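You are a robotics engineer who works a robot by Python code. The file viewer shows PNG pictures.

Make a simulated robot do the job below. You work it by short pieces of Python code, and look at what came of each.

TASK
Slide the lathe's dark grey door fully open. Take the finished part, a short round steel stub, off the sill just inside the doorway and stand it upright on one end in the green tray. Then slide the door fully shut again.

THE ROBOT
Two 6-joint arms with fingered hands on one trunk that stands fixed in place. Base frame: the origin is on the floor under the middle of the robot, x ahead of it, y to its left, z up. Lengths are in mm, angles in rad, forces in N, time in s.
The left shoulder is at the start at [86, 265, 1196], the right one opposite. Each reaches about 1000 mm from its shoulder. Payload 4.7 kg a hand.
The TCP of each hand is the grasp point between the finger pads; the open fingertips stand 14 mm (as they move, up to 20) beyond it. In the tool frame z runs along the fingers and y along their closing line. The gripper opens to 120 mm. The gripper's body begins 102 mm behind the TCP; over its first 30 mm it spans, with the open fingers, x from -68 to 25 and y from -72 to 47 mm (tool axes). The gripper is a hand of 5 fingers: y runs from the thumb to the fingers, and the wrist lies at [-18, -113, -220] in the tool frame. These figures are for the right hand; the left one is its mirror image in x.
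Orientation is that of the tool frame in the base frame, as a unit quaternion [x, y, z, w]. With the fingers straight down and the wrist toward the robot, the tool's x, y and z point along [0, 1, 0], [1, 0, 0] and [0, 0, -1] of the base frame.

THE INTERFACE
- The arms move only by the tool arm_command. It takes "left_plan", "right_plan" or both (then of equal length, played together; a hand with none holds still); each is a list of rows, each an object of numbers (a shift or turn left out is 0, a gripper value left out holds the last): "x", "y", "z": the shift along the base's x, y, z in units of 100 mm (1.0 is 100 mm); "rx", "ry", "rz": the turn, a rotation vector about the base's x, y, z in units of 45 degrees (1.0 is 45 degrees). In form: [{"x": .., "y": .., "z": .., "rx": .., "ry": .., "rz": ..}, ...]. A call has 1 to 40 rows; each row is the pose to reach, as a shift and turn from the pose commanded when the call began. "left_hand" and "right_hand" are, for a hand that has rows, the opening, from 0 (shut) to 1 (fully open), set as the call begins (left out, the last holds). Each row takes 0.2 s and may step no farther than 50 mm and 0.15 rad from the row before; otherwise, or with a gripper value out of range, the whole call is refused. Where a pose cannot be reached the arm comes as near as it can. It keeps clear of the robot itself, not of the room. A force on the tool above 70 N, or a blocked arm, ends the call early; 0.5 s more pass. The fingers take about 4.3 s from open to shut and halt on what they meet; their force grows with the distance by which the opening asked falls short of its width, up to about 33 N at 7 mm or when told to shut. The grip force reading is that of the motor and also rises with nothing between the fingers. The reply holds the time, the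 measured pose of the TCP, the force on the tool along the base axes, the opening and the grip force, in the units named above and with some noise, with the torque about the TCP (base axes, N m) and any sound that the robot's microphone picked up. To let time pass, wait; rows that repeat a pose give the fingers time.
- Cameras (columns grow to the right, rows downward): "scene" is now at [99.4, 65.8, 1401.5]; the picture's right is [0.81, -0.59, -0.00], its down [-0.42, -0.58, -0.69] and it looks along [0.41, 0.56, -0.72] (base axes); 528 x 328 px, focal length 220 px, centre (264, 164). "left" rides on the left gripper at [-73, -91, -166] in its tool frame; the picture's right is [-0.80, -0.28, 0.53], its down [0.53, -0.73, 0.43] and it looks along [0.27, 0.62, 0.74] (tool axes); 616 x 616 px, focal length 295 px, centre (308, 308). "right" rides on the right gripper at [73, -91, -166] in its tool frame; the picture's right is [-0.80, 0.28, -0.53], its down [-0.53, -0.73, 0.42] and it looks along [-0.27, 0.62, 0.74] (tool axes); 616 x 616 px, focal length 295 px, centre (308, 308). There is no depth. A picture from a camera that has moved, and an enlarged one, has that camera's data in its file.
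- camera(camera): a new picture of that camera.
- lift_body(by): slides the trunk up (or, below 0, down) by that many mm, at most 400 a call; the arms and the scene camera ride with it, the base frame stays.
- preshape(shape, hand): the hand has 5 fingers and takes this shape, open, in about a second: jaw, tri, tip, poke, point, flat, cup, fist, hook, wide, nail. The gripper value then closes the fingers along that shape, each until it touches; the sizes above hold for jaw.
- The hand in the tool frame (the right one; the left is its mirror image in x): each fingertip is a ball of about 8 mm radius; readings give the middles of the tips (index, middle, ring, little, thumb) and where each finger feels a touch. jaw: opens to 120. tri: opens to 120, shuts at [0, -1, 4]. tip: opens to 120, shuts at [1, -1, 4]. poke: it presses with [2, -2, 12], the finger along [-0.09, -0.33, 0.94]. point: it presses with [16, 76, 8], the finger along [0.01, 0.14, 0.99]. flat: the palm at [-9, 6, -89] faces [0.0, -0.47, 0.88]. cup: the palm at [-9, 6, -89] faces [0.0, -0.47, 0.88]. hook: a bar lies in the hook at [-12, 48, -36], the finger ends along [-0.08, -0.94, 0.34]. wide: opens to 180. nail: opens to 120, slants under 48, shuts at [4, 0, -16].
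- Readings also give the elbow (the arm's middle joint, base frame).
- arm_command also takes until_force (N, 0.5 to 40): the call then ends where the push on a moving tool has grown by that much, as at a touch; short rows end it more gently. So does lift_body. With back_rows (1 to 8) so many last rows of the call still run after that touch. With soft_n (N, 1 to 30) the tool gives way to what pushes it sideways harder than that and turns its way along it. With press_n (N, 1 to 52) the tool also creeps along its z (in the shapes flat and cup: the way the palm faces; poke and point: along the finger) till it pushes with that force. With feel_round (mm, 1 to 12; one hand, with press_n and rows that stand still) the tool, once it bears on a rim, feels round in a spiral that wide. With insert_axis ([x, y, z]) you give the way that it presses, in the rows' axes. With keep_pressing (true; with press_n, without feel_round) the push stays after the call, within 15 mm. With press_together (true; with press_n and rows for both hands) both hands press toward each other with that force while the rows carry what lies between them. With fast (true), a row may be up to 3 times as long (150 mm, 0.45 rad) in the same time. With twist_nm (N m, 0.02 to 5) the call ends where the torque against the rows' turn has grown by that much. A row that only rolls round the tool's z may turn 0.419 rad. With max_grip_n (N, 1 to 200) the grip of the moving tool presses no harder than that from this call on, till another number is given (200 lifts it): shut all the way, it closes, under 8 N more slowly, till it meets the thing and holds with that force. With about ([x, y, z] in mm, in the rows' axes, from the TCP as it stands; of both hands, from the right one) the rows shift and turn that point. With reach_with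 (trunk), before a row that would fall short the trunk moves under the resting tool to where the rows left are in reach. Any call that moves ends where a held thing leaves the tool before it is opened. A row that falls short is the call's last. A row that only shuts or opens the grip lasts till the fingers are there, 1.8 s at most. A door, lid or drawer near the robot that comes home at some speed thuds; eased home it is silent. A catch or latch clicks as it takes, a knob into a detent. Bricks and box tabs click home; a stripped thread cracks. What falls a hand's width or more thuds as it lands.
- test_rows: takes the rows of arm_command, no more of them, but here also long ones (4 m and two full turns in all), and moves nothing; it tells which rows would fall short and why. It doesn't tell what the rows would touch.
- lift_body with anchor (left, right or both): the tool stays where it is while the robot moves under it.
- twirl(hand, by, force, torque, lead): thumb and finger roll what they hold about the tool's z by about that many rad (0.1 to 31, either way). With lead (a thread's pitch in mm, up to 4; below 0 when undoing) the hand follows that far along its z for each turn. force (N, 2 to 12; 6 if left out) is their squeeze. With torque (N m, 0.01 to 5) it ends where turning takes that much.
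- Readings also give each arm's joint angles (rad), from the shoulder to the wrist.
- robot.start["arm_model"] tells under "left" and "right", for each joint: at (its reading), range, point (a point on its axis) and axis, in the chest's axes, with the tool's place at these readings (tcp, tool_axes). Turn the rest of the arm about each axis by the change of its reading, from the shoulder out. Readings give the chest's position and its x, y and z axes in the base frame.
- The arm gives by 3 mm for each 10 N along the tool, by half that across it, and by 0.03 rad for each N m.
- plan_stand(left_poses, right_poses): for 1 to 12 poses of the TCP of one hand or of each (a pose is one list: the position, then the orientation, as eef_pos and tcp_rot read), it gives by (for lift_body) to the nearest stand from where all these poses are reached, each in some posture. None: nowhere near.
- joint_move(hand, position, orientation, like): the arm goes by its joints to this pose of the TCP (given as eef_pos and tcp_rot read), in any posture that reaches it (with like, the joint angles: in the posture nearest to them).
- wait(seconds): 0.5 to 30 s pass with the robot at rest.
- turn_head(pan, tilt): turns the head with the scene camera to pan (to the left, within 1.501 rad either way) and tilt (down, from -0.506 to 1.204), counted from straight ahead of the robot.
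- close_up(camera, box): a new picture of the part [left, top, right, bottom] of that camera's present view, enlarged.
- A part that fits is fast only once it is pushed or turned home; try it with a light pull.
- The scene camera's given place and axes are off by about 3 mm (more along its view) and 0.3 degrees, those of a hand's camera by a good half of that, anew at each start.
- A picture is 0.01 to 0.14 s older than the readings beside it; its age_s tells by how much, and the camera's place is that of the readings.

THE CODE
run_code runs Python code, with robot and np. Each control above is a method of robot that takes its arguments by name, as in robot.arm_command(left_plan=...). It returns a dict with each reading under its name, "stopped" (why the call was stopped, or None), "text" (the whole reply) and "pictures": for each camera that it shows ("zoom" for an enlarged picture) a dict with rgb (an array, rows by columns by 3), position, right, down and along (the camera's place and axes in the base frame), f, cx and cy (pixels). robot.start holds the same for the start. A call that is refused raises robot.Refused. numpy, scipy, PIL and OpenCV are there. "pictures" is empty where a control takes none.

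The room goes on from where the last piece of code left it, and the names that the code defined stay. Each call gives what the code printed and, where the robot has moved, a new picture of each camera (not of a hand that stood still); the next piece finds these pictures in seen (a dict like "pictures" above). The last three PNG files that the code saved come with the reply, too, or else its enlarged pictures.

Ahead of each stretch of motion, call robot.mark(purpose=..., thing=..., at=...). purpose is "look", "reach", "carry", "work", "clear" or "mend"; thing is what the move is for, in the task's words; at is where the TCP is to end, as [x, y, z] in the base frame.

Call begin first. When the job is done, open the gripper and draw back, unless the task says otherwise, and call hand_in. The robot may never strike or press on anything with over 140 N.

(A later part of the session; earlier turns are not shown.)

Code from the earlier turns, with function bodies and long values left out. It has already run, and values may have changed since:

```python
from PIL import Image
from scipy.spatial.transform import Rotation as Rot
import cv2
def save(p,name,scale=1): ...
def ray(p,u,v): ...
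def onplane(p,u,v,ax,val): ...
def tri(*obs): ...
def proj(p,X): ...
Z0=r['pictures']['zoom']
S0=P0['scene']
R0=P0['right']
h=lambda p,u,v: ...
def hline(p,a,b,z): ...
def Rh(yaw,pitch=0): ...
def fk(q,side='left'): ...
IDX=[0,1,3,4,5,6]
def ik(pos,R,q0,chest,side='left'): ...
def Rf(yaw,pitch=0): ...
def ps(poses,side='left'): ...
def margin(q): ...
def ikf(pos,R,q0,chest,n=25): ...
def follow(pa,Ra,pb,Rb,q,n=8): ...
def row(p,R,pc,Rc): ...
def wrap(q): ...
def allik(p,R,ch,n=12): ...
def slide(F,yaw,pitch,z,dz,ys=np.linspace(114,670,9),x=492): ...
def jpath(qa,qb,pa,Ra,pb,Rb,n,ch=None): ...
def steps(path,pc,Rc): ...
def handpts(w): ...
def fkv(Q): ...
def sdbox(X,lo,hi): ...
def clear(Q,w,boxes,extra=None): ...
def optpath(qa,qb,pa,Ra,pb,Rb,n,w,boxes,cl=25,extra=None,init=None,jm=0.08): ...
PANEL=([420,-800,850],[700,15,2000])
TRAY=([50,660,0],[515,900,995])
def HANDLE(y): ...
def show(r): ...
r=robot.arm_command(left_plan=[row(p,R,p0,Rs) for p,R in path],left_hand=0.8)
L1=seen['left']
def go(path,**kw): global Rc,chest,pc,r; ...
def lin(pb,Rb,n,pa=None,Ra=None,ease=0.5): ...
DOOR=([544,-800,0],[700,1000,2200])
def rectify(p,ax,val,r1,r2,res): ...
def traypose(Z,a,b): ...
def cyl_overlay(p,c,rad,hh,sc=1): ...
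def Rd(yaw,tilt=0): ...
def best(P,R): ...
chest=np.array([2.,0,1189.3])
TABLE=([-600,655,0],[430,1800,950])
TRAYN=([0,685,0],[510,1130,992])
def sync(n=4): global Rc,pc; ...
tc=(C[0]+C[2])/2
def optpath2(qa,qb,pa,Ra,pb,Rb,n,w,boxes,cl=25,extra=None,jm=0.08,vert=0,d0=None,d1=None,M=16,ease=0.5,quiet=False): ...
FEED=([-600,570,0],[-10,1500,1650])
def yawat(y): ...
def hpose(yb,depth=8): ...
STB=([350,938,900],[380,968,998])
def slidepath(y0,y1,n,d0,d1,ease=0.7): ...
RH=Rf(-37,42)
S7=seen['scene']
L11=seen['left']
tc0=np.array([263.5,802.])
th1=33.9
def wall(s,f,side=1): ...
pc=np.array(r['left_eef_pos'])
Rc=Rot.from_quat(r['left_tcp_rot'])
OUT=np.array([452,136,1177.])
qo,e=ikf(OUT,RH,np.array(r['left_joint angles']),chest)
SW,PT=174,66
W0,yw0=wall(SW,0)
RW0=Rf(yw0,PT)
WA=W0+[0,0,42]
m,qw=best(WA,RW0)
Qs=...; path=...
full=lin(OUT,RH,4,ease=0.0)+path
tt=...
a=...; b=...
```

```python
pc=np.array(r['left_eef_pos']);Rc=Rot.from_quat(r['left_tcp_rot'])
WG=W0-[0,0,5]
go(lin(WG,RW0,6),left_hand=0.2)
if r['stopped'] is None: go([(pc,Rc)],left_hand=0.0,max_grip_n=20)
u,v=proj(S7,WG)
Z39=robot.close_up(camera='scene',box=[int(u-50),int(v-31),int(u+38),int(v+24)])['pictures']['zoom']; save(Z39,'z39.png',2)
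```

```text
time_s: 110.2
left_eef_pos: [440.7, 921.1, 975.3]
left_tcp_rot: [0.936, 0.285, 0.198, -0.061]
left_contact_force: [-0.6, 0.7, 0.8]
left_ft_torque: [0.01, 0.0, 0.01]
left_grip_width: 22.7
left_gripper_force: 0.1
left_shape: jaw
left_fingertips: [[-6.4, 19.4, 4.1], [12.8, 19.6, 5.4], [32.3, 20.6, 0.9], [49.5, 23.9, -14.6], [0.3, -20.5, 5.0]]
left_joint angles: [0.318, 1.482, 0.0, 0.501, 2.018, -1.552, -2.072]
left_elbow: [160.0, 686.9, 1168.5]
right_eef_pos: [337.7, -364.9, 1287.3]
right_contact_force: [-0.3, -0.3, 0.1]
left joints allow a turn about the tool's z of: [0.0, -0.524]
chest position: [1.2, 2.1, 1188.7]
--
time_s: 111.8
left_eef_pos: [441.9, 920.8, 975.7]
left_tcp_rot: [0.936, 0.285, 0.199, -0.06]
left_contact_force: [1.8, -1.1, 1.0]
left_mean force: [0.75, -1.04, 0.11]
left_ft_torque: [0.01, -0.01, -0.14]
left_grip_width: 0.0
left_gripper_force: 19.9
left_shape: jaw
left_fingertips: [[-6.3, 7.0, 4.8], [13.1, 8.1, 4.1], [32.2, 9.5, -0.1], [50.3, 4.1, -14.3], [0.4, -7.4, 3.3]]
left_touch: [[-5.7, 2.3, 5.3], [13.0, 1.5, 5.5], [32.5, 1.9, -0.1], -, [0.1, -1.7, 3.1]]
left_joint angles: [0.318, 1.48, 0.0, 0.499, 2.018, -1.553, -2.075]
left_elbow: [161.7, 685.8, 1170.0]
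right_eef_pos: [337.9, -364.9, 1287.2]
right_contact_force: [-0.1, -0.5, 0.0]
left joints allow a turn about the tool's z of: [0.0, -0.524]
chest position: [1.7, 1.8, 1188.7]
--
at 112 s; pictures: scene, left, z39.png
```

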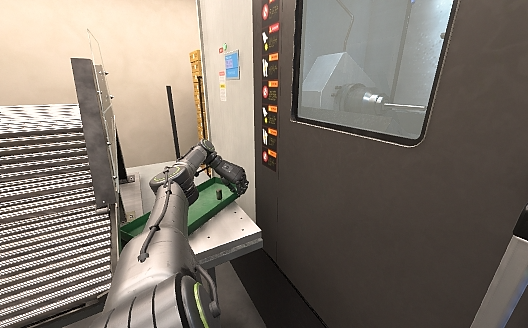

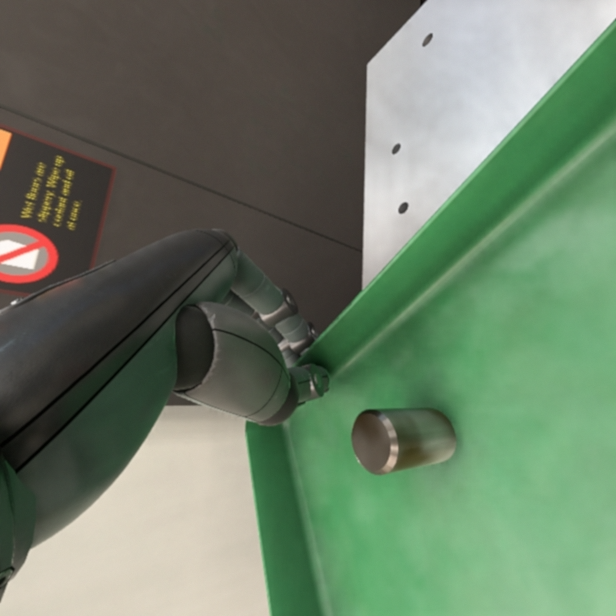

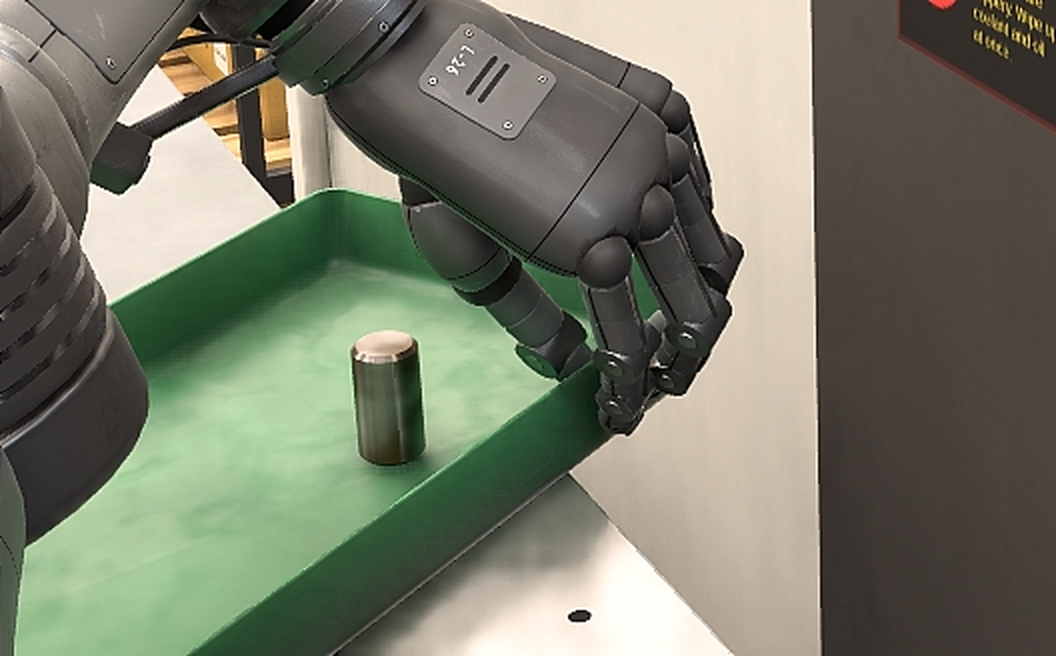

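```python
u_=np.linspace(0,1,33)[1:];fs=0.1*u_+0.9*(3*u_**2-2*u_**3)
path=[(wall(SW,f)[0]+[6*np.sin(np.pi*f),0,-5],Rf(wall(SW,f)[1],PT)) for f in fs]
robot.mark(purpose='mend',thing='green tray',at=path[-1][0].tolist())
go(path)
Z40=robot.close_up(camera='scene',box=[100,150,300,274])['pictures']['zoom']; save(Z40,'z40.png',2)
```

```text
time_s: 118.7
left_eef_pos: [438.6, 704.9, 975.3]
left_tcp_rot: [0.978, 0.002, 0.206, 0.001]
left_contact_force: [0.3, 2.2, 0.4]
left_ft_torque: [0.05, -0.02, -0.1]
left_grip_width: 0.0
left_gripper_force: 19.8
left_shape: jaw
left_fingertips: [[-7.7, 6.0, 5.1], [13.3, 6.5, 4.0], [32.0, 7.4, 0.3], [50.3, 4.1, -14.3], [-1.0, -8.2, 2.4]]
left_touch: [[-7.5, 0.5, 4.6], [13.3, 0.9, 3.9], [32.2, 0.9, 0.4], -, [-0.9, -2.3, 2.8]]
left_joint angles: [-0.424, 1.817, 0.0, 1.365, 2.724, -1.223, -2.339]
left_elbow: [81.6, 684.0, 1282.6]
right_eef_pos: [337.8, -364.7, 1287.3]
right_contact_force: [-0.2, 0.6, -0.4]
left joints allow a turn about the tool's z of: [1.571, 0.0]
chest position: [1.2, 2.0, 1188.7]
--
at 119 s; pictures: scene, left, z40.png
```

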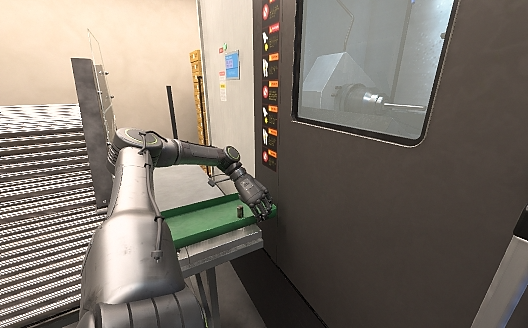

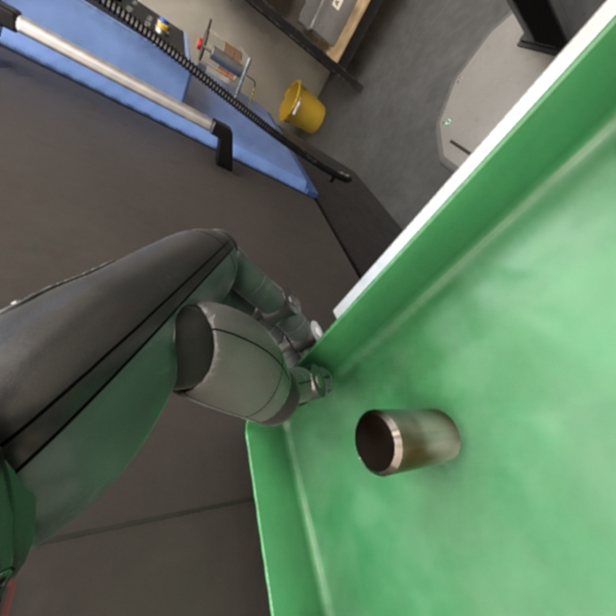

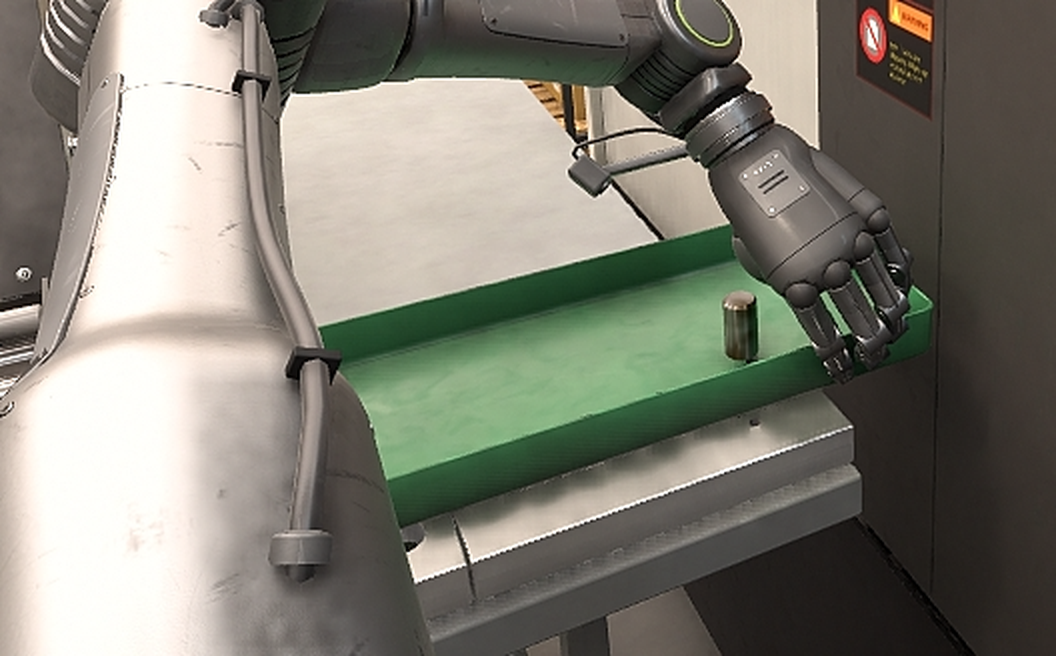

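```python
STB2=([375,755,900],[405,785,998])
q=np.array(r['left_joint angles'])
up=[(pc+[0,0,8],Rf(0,67)),(pc+[0,0,22],Rf(0,69)),(pc+[0,-2,42],Rf(0,72))]
for p,R in up:
    q,e=ikf(p,R,q,chest);print(q[IDX].round(2),round(margin(q),2),e)
END=np.array([425,590,1150.]);REND=Rf(5,80);m,qe=best(END,REND);print(m,qe)
path,Qs=optpath2(q,qe,up[-1][0],up[-1][1],END,REND,8,30,[DOOR,FEED,TRAY,STB2],cl=35,d0=[0,-0.3,0.95],M=8,ease=0.3)
tt=robot.test_rows(left_plan=[row(p,R,pc,Rc) for p,R in up+path])['text'];print(tt)
cmin=clear(Qs,30,[DOOR,FEED,TRAY,STB2]).min(1);print(cmin.round())
if tt.startswith('every') and cmin[2:].min()>15:
    robot.mark(purpose='clear',thing='green tray',at=END.tolist())
    go([(pc,Rc)],left_hand=0.25)
    go(up+path,left_hand=0.7)
```

```text
[-0.36  1.78  1.35  2.65 -1.27 -2.28] 0.21 3.622781321186858e-05
[-0.3   1.78  1.33  2.61 -1.33 -2.21] 0.25 8.687877058130512e-05
[-0.2   1.77  1.31  2.53 -1.42 -2.1 ] 0.33 0.0002994081976977809
None None
Traceback (most recent call last):
  File "code65", line 7, in <module>
    path,Qs=optpath2(q,qe,up[-1][0],up[-1][1],END,REND,8,30,[DOOR,FEED,TRAY,STB2],cl=35,d0=[0,-0.3,0.95],M=8,ease=0.3)
            ~~~~~~~~^^^^^^^^^^^^^^^^^^^^^^^^^^^^^^^^^^^^^^^^^^^^^^^^^^^^^^^^^^^^^^^^^^^^^^^^^^^^^^^^^^^^^^^^^^^^^^^^^^
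  File "code52", line 3, in optpath2
    A=np.array(qa)[IDX];B=np.array(qb)[IDX]
                          ~~~~~~~~~~~~^^^^^
IndexError: too many indices for array: array is 0-dimensional, but 1 were indexed
at 119 s; pictures: none, as the robot has not moved
```

```python
qe=np.array([0.40,1.72,0,1.60,2.33,-1.80,-1.62]);p_,R_,_=fk(qe);END=p_+chest;REND=Rot.from_matrix(R_);print(END)
path,Qs=optpath2(q,qe,up[-1][0],up[-1][1],END,REND,8,60,[DOOR,FEED,TRAY,STB2],cl=40,d0=[0,-0.3,0.95],M=8,ease=0.3)
tt=robot.test_rows(left_plan=[row(p,R,pc,Rc) for p,R in up+path])['text'];print(tt)
cmin=clear(Qs,70,[DOOR,FEED,TRAY,STB2]).min(1);print(cmin.round())
st=steps(up+path,pc,Rc)
if tt.startswith('every') and cmin[2:].min()>15 and st[0]<50 and st[1]<0.15:
    robot.mark(purpose='clear',thing='green tray',at=END.tolist())
    go([(pc,Rc)],left_hand=0.25)
    go(up+path,left_hand=0.6)
    Z41=robot.close_up(camera='scene',box=[100,150,300,274])['pictures']['zoom']; save(Z41,'z41.png',2)
```

```text
[ 436.754  575.058 1167.316]
[ 438.  697. 1040.] [-0.09  1.75  1.31  2.44 -1.53 -2.03] clr 28.0 0 tilt 16 elbow [  96.  687. 1264.]
[ 438.  685. 1064.] [ 0.03  1.73  1.33  2.37 -1.63 -1.96] clr 40.0 15 tilt 14 elbow [ 105.  687. 1260.]
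[ 439.  670. 1086.] [ 0.12  1.72  1.36  2.32 -1.71 -1.89] clr 48.0 15 tilt 13 elbow [ 113.  687. 1259.]
[ 439.  651. 1107.] [ 0.2   1.72  1.41  2.3  -1.76 -1.82] clr 47.0 11 tilt 12 elbow [ 119.  686. 1260.]
[ 439.  630. 1125.] [ 0.27  1.72  1.46  2.3  -1.79 -1.76] clr 42.0 11 tilt 12 elbow [ 125.  685. 1263.]
[ 439.  609. 1142.] [ 0.32  1.72  1.51  2.31 -1.8  -1.7 ] clr 41.0 11 tilt 12 elbow [ 128.  684. 1266.]
[ 438.  591. 1156.] [ 0.36  1.72  1.56  2.32 -1.8  -1.66] clr 41.0 11 tilt 13 elbow [ 131.  683. 1269.]
[ 437.  575. 1167.] [ 0.4   1.72  1.6   2.33 -1.8  -1.62] clr 43.0 11 tilt 14 elbow [ 134.  683. 1272.]
steps (np.float64(27.929386633522725), 0.0742834865309377)
every row is in reach
left fingertips at the last pose, as now bent (base frame): [[429.0, 571.0, 1160.0], [448.0, 564.0, 1166.0], [465.0, 558.0, 1173.0], [480.0, 554.0, 1191.0], [440.0, 583.0, 1165.0]]
[ 5. 28. 40. 48. 47. 42. 41. 41. 43.]
time_s: 120.3
left_eef_pos: [437.4, 704.7, 975.5]
left_tcp_rot: [0.978, 0.003, 0.206, 0.001]
left_contact_force: [-0.1, -0.1, 0.6]
left_mean force: [-0.06, 0.9, -0.01]
left_ft_torque: [0.0, 0.0, -0.04]
left_grip_width: 29.4
left_gripper_force: 0.1
left_shape: jaw
left_fingertips: [[-7.5, 23.3, 5.4], [12.6, 24.3, 3.5], [32.3, 23.1, -0.2], [50.7, 25.4, -14.1], [0.0, -24.4, 3.3]]
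left_joint angles: [-0.426, 1.817, 0.0, 1.365, 2.726, -1.222, -2.337]
left_elbow: [81.6, 684.0, 1282.6]
right_eef_pos: [337.6, -365.1, 1287.2]
right_contact_force: [0.2, 0.3, 0.1]
left joints allow a turn about the tool's z of: [1.571, 0.0]
chest position: [1.1, 1.5, 1188.7]
--
time_s: 123.2
left_eef_pos: [437.5, 574.3, 1168.6]
left_tcp_rot: [0.981, -0.153, 0.11, -0.039]
left_contact_force: [-0.2, -0.3, -0.3]
left_ft_torque: [-0.03, 0.02, 0.04]
left_grip_width: 71.1
left_gripper_force: 0.1
left_shape: jaw
left_fingertips: [[-7.0, 43.3, 5.3], [13.1, 44.9, 4.4], [31.3, 45.7, 0.2], [51.5, 47.8, -13.7], [-0.4, -44.7, 4.1]]
left_joint angles: [0.398, 1.731, 0.0, 1.606, 2.344, -1.792, -1.614]
left_elbow: [130.8, 683.3, 1277.0]
right_eef_pos: [337.7, -365.3, 1287.2]
right_contact_force: [0.3, -1.0, -0.2]
left joints allow a turn about the tool's z of: [0.175, 0.0]
chest position: [2.0, 1.0, 1189.9]
--
at 123 s; pictures: scene, left, z41.png
```

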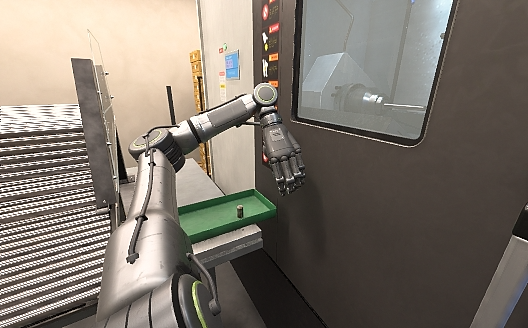

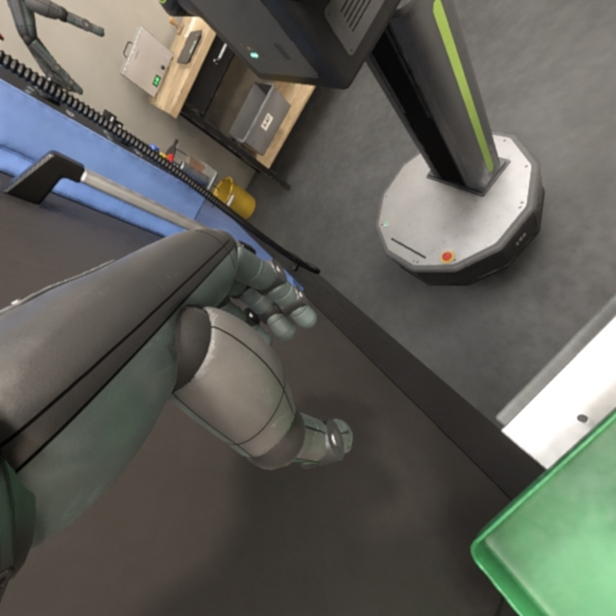

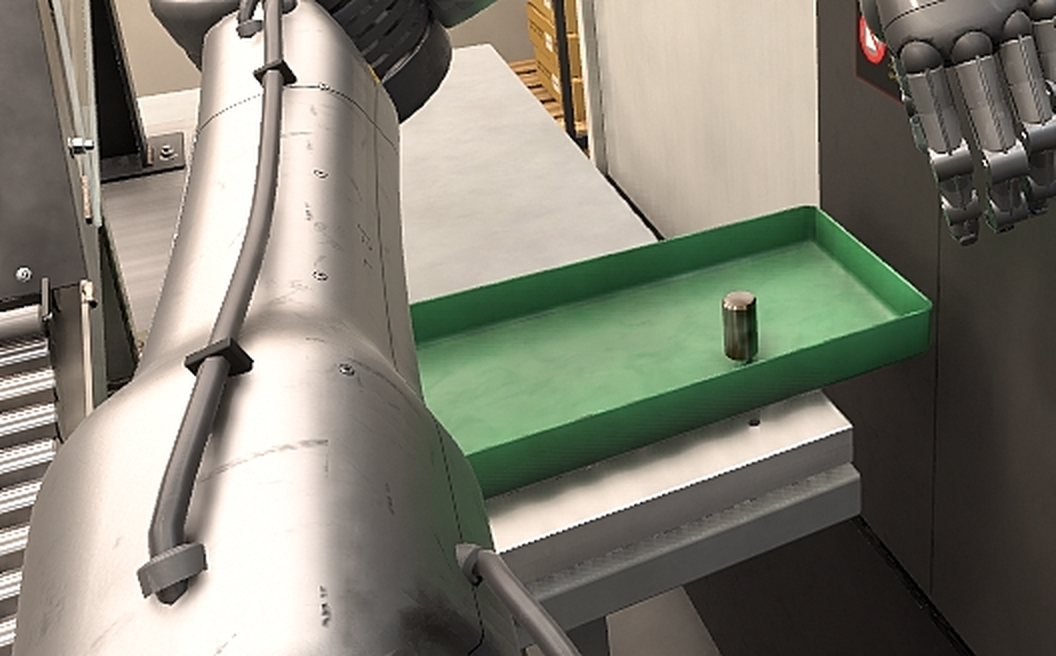

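```python
A=onplane(Z41,412/2,302/2,2,990);B=onplane(Z41,812/2,205/2,2,990);print('tray far corner',B,'start',onplane(Z0,306,92,2,990),'angle',np.degrees(np.arctan2(*(B-A)[[1,0]])))
print('door seam now',onplane(Z41,934/2,500/2,0,546),'start',onplane(Z0,377,220,0,546))
print('door left edge now',onplane(Z41,819/2,120/2,0,546),'start',onplane(Z0,305,50,0,546))
R1=robot.camera(camera='right')['pictures']['right']
Image.fromarray(np.hstack([R0['rgb'],R1['rgb']]).astype('uint8')).save('c.png')
```

```text
tray far corner [507.872 890.193 990.   ] start [508.847 896.022 990.   ] angle -0.9833009200330568
door seam now [546.    747.527 764.74 ] start [546.    750.406 797.64 ]
door left edge now [ 546.     948.278 1040.926] start [ 546.     955.123 1031.723]
at 123 s; pictures: c.png
```

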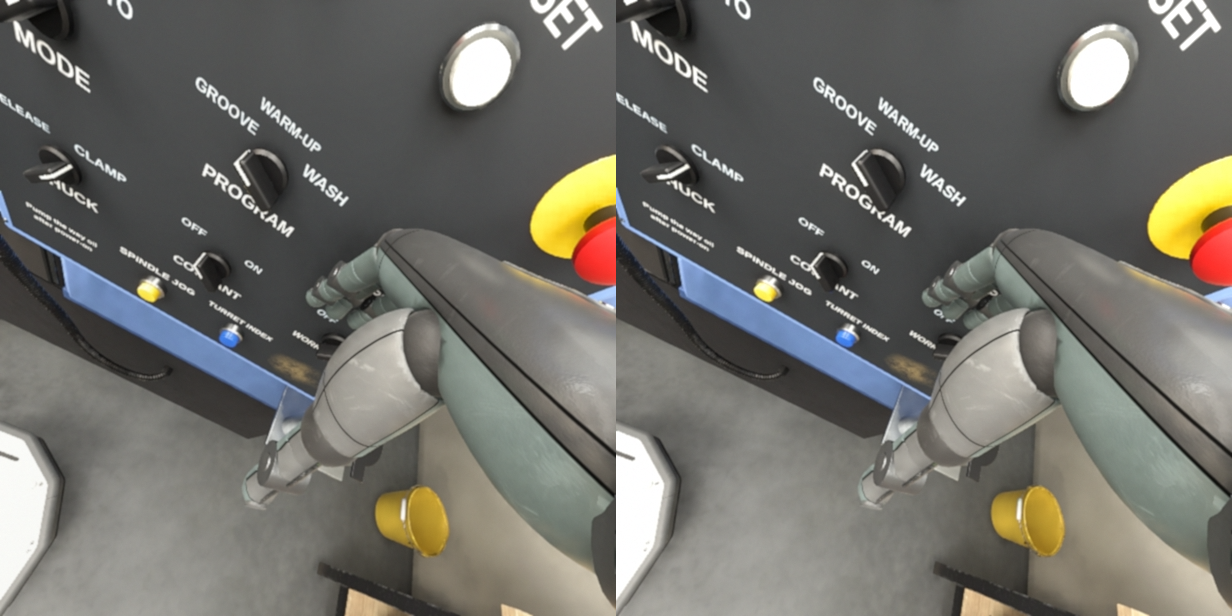

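Request:
hand_in()

```text
Handed in.
```

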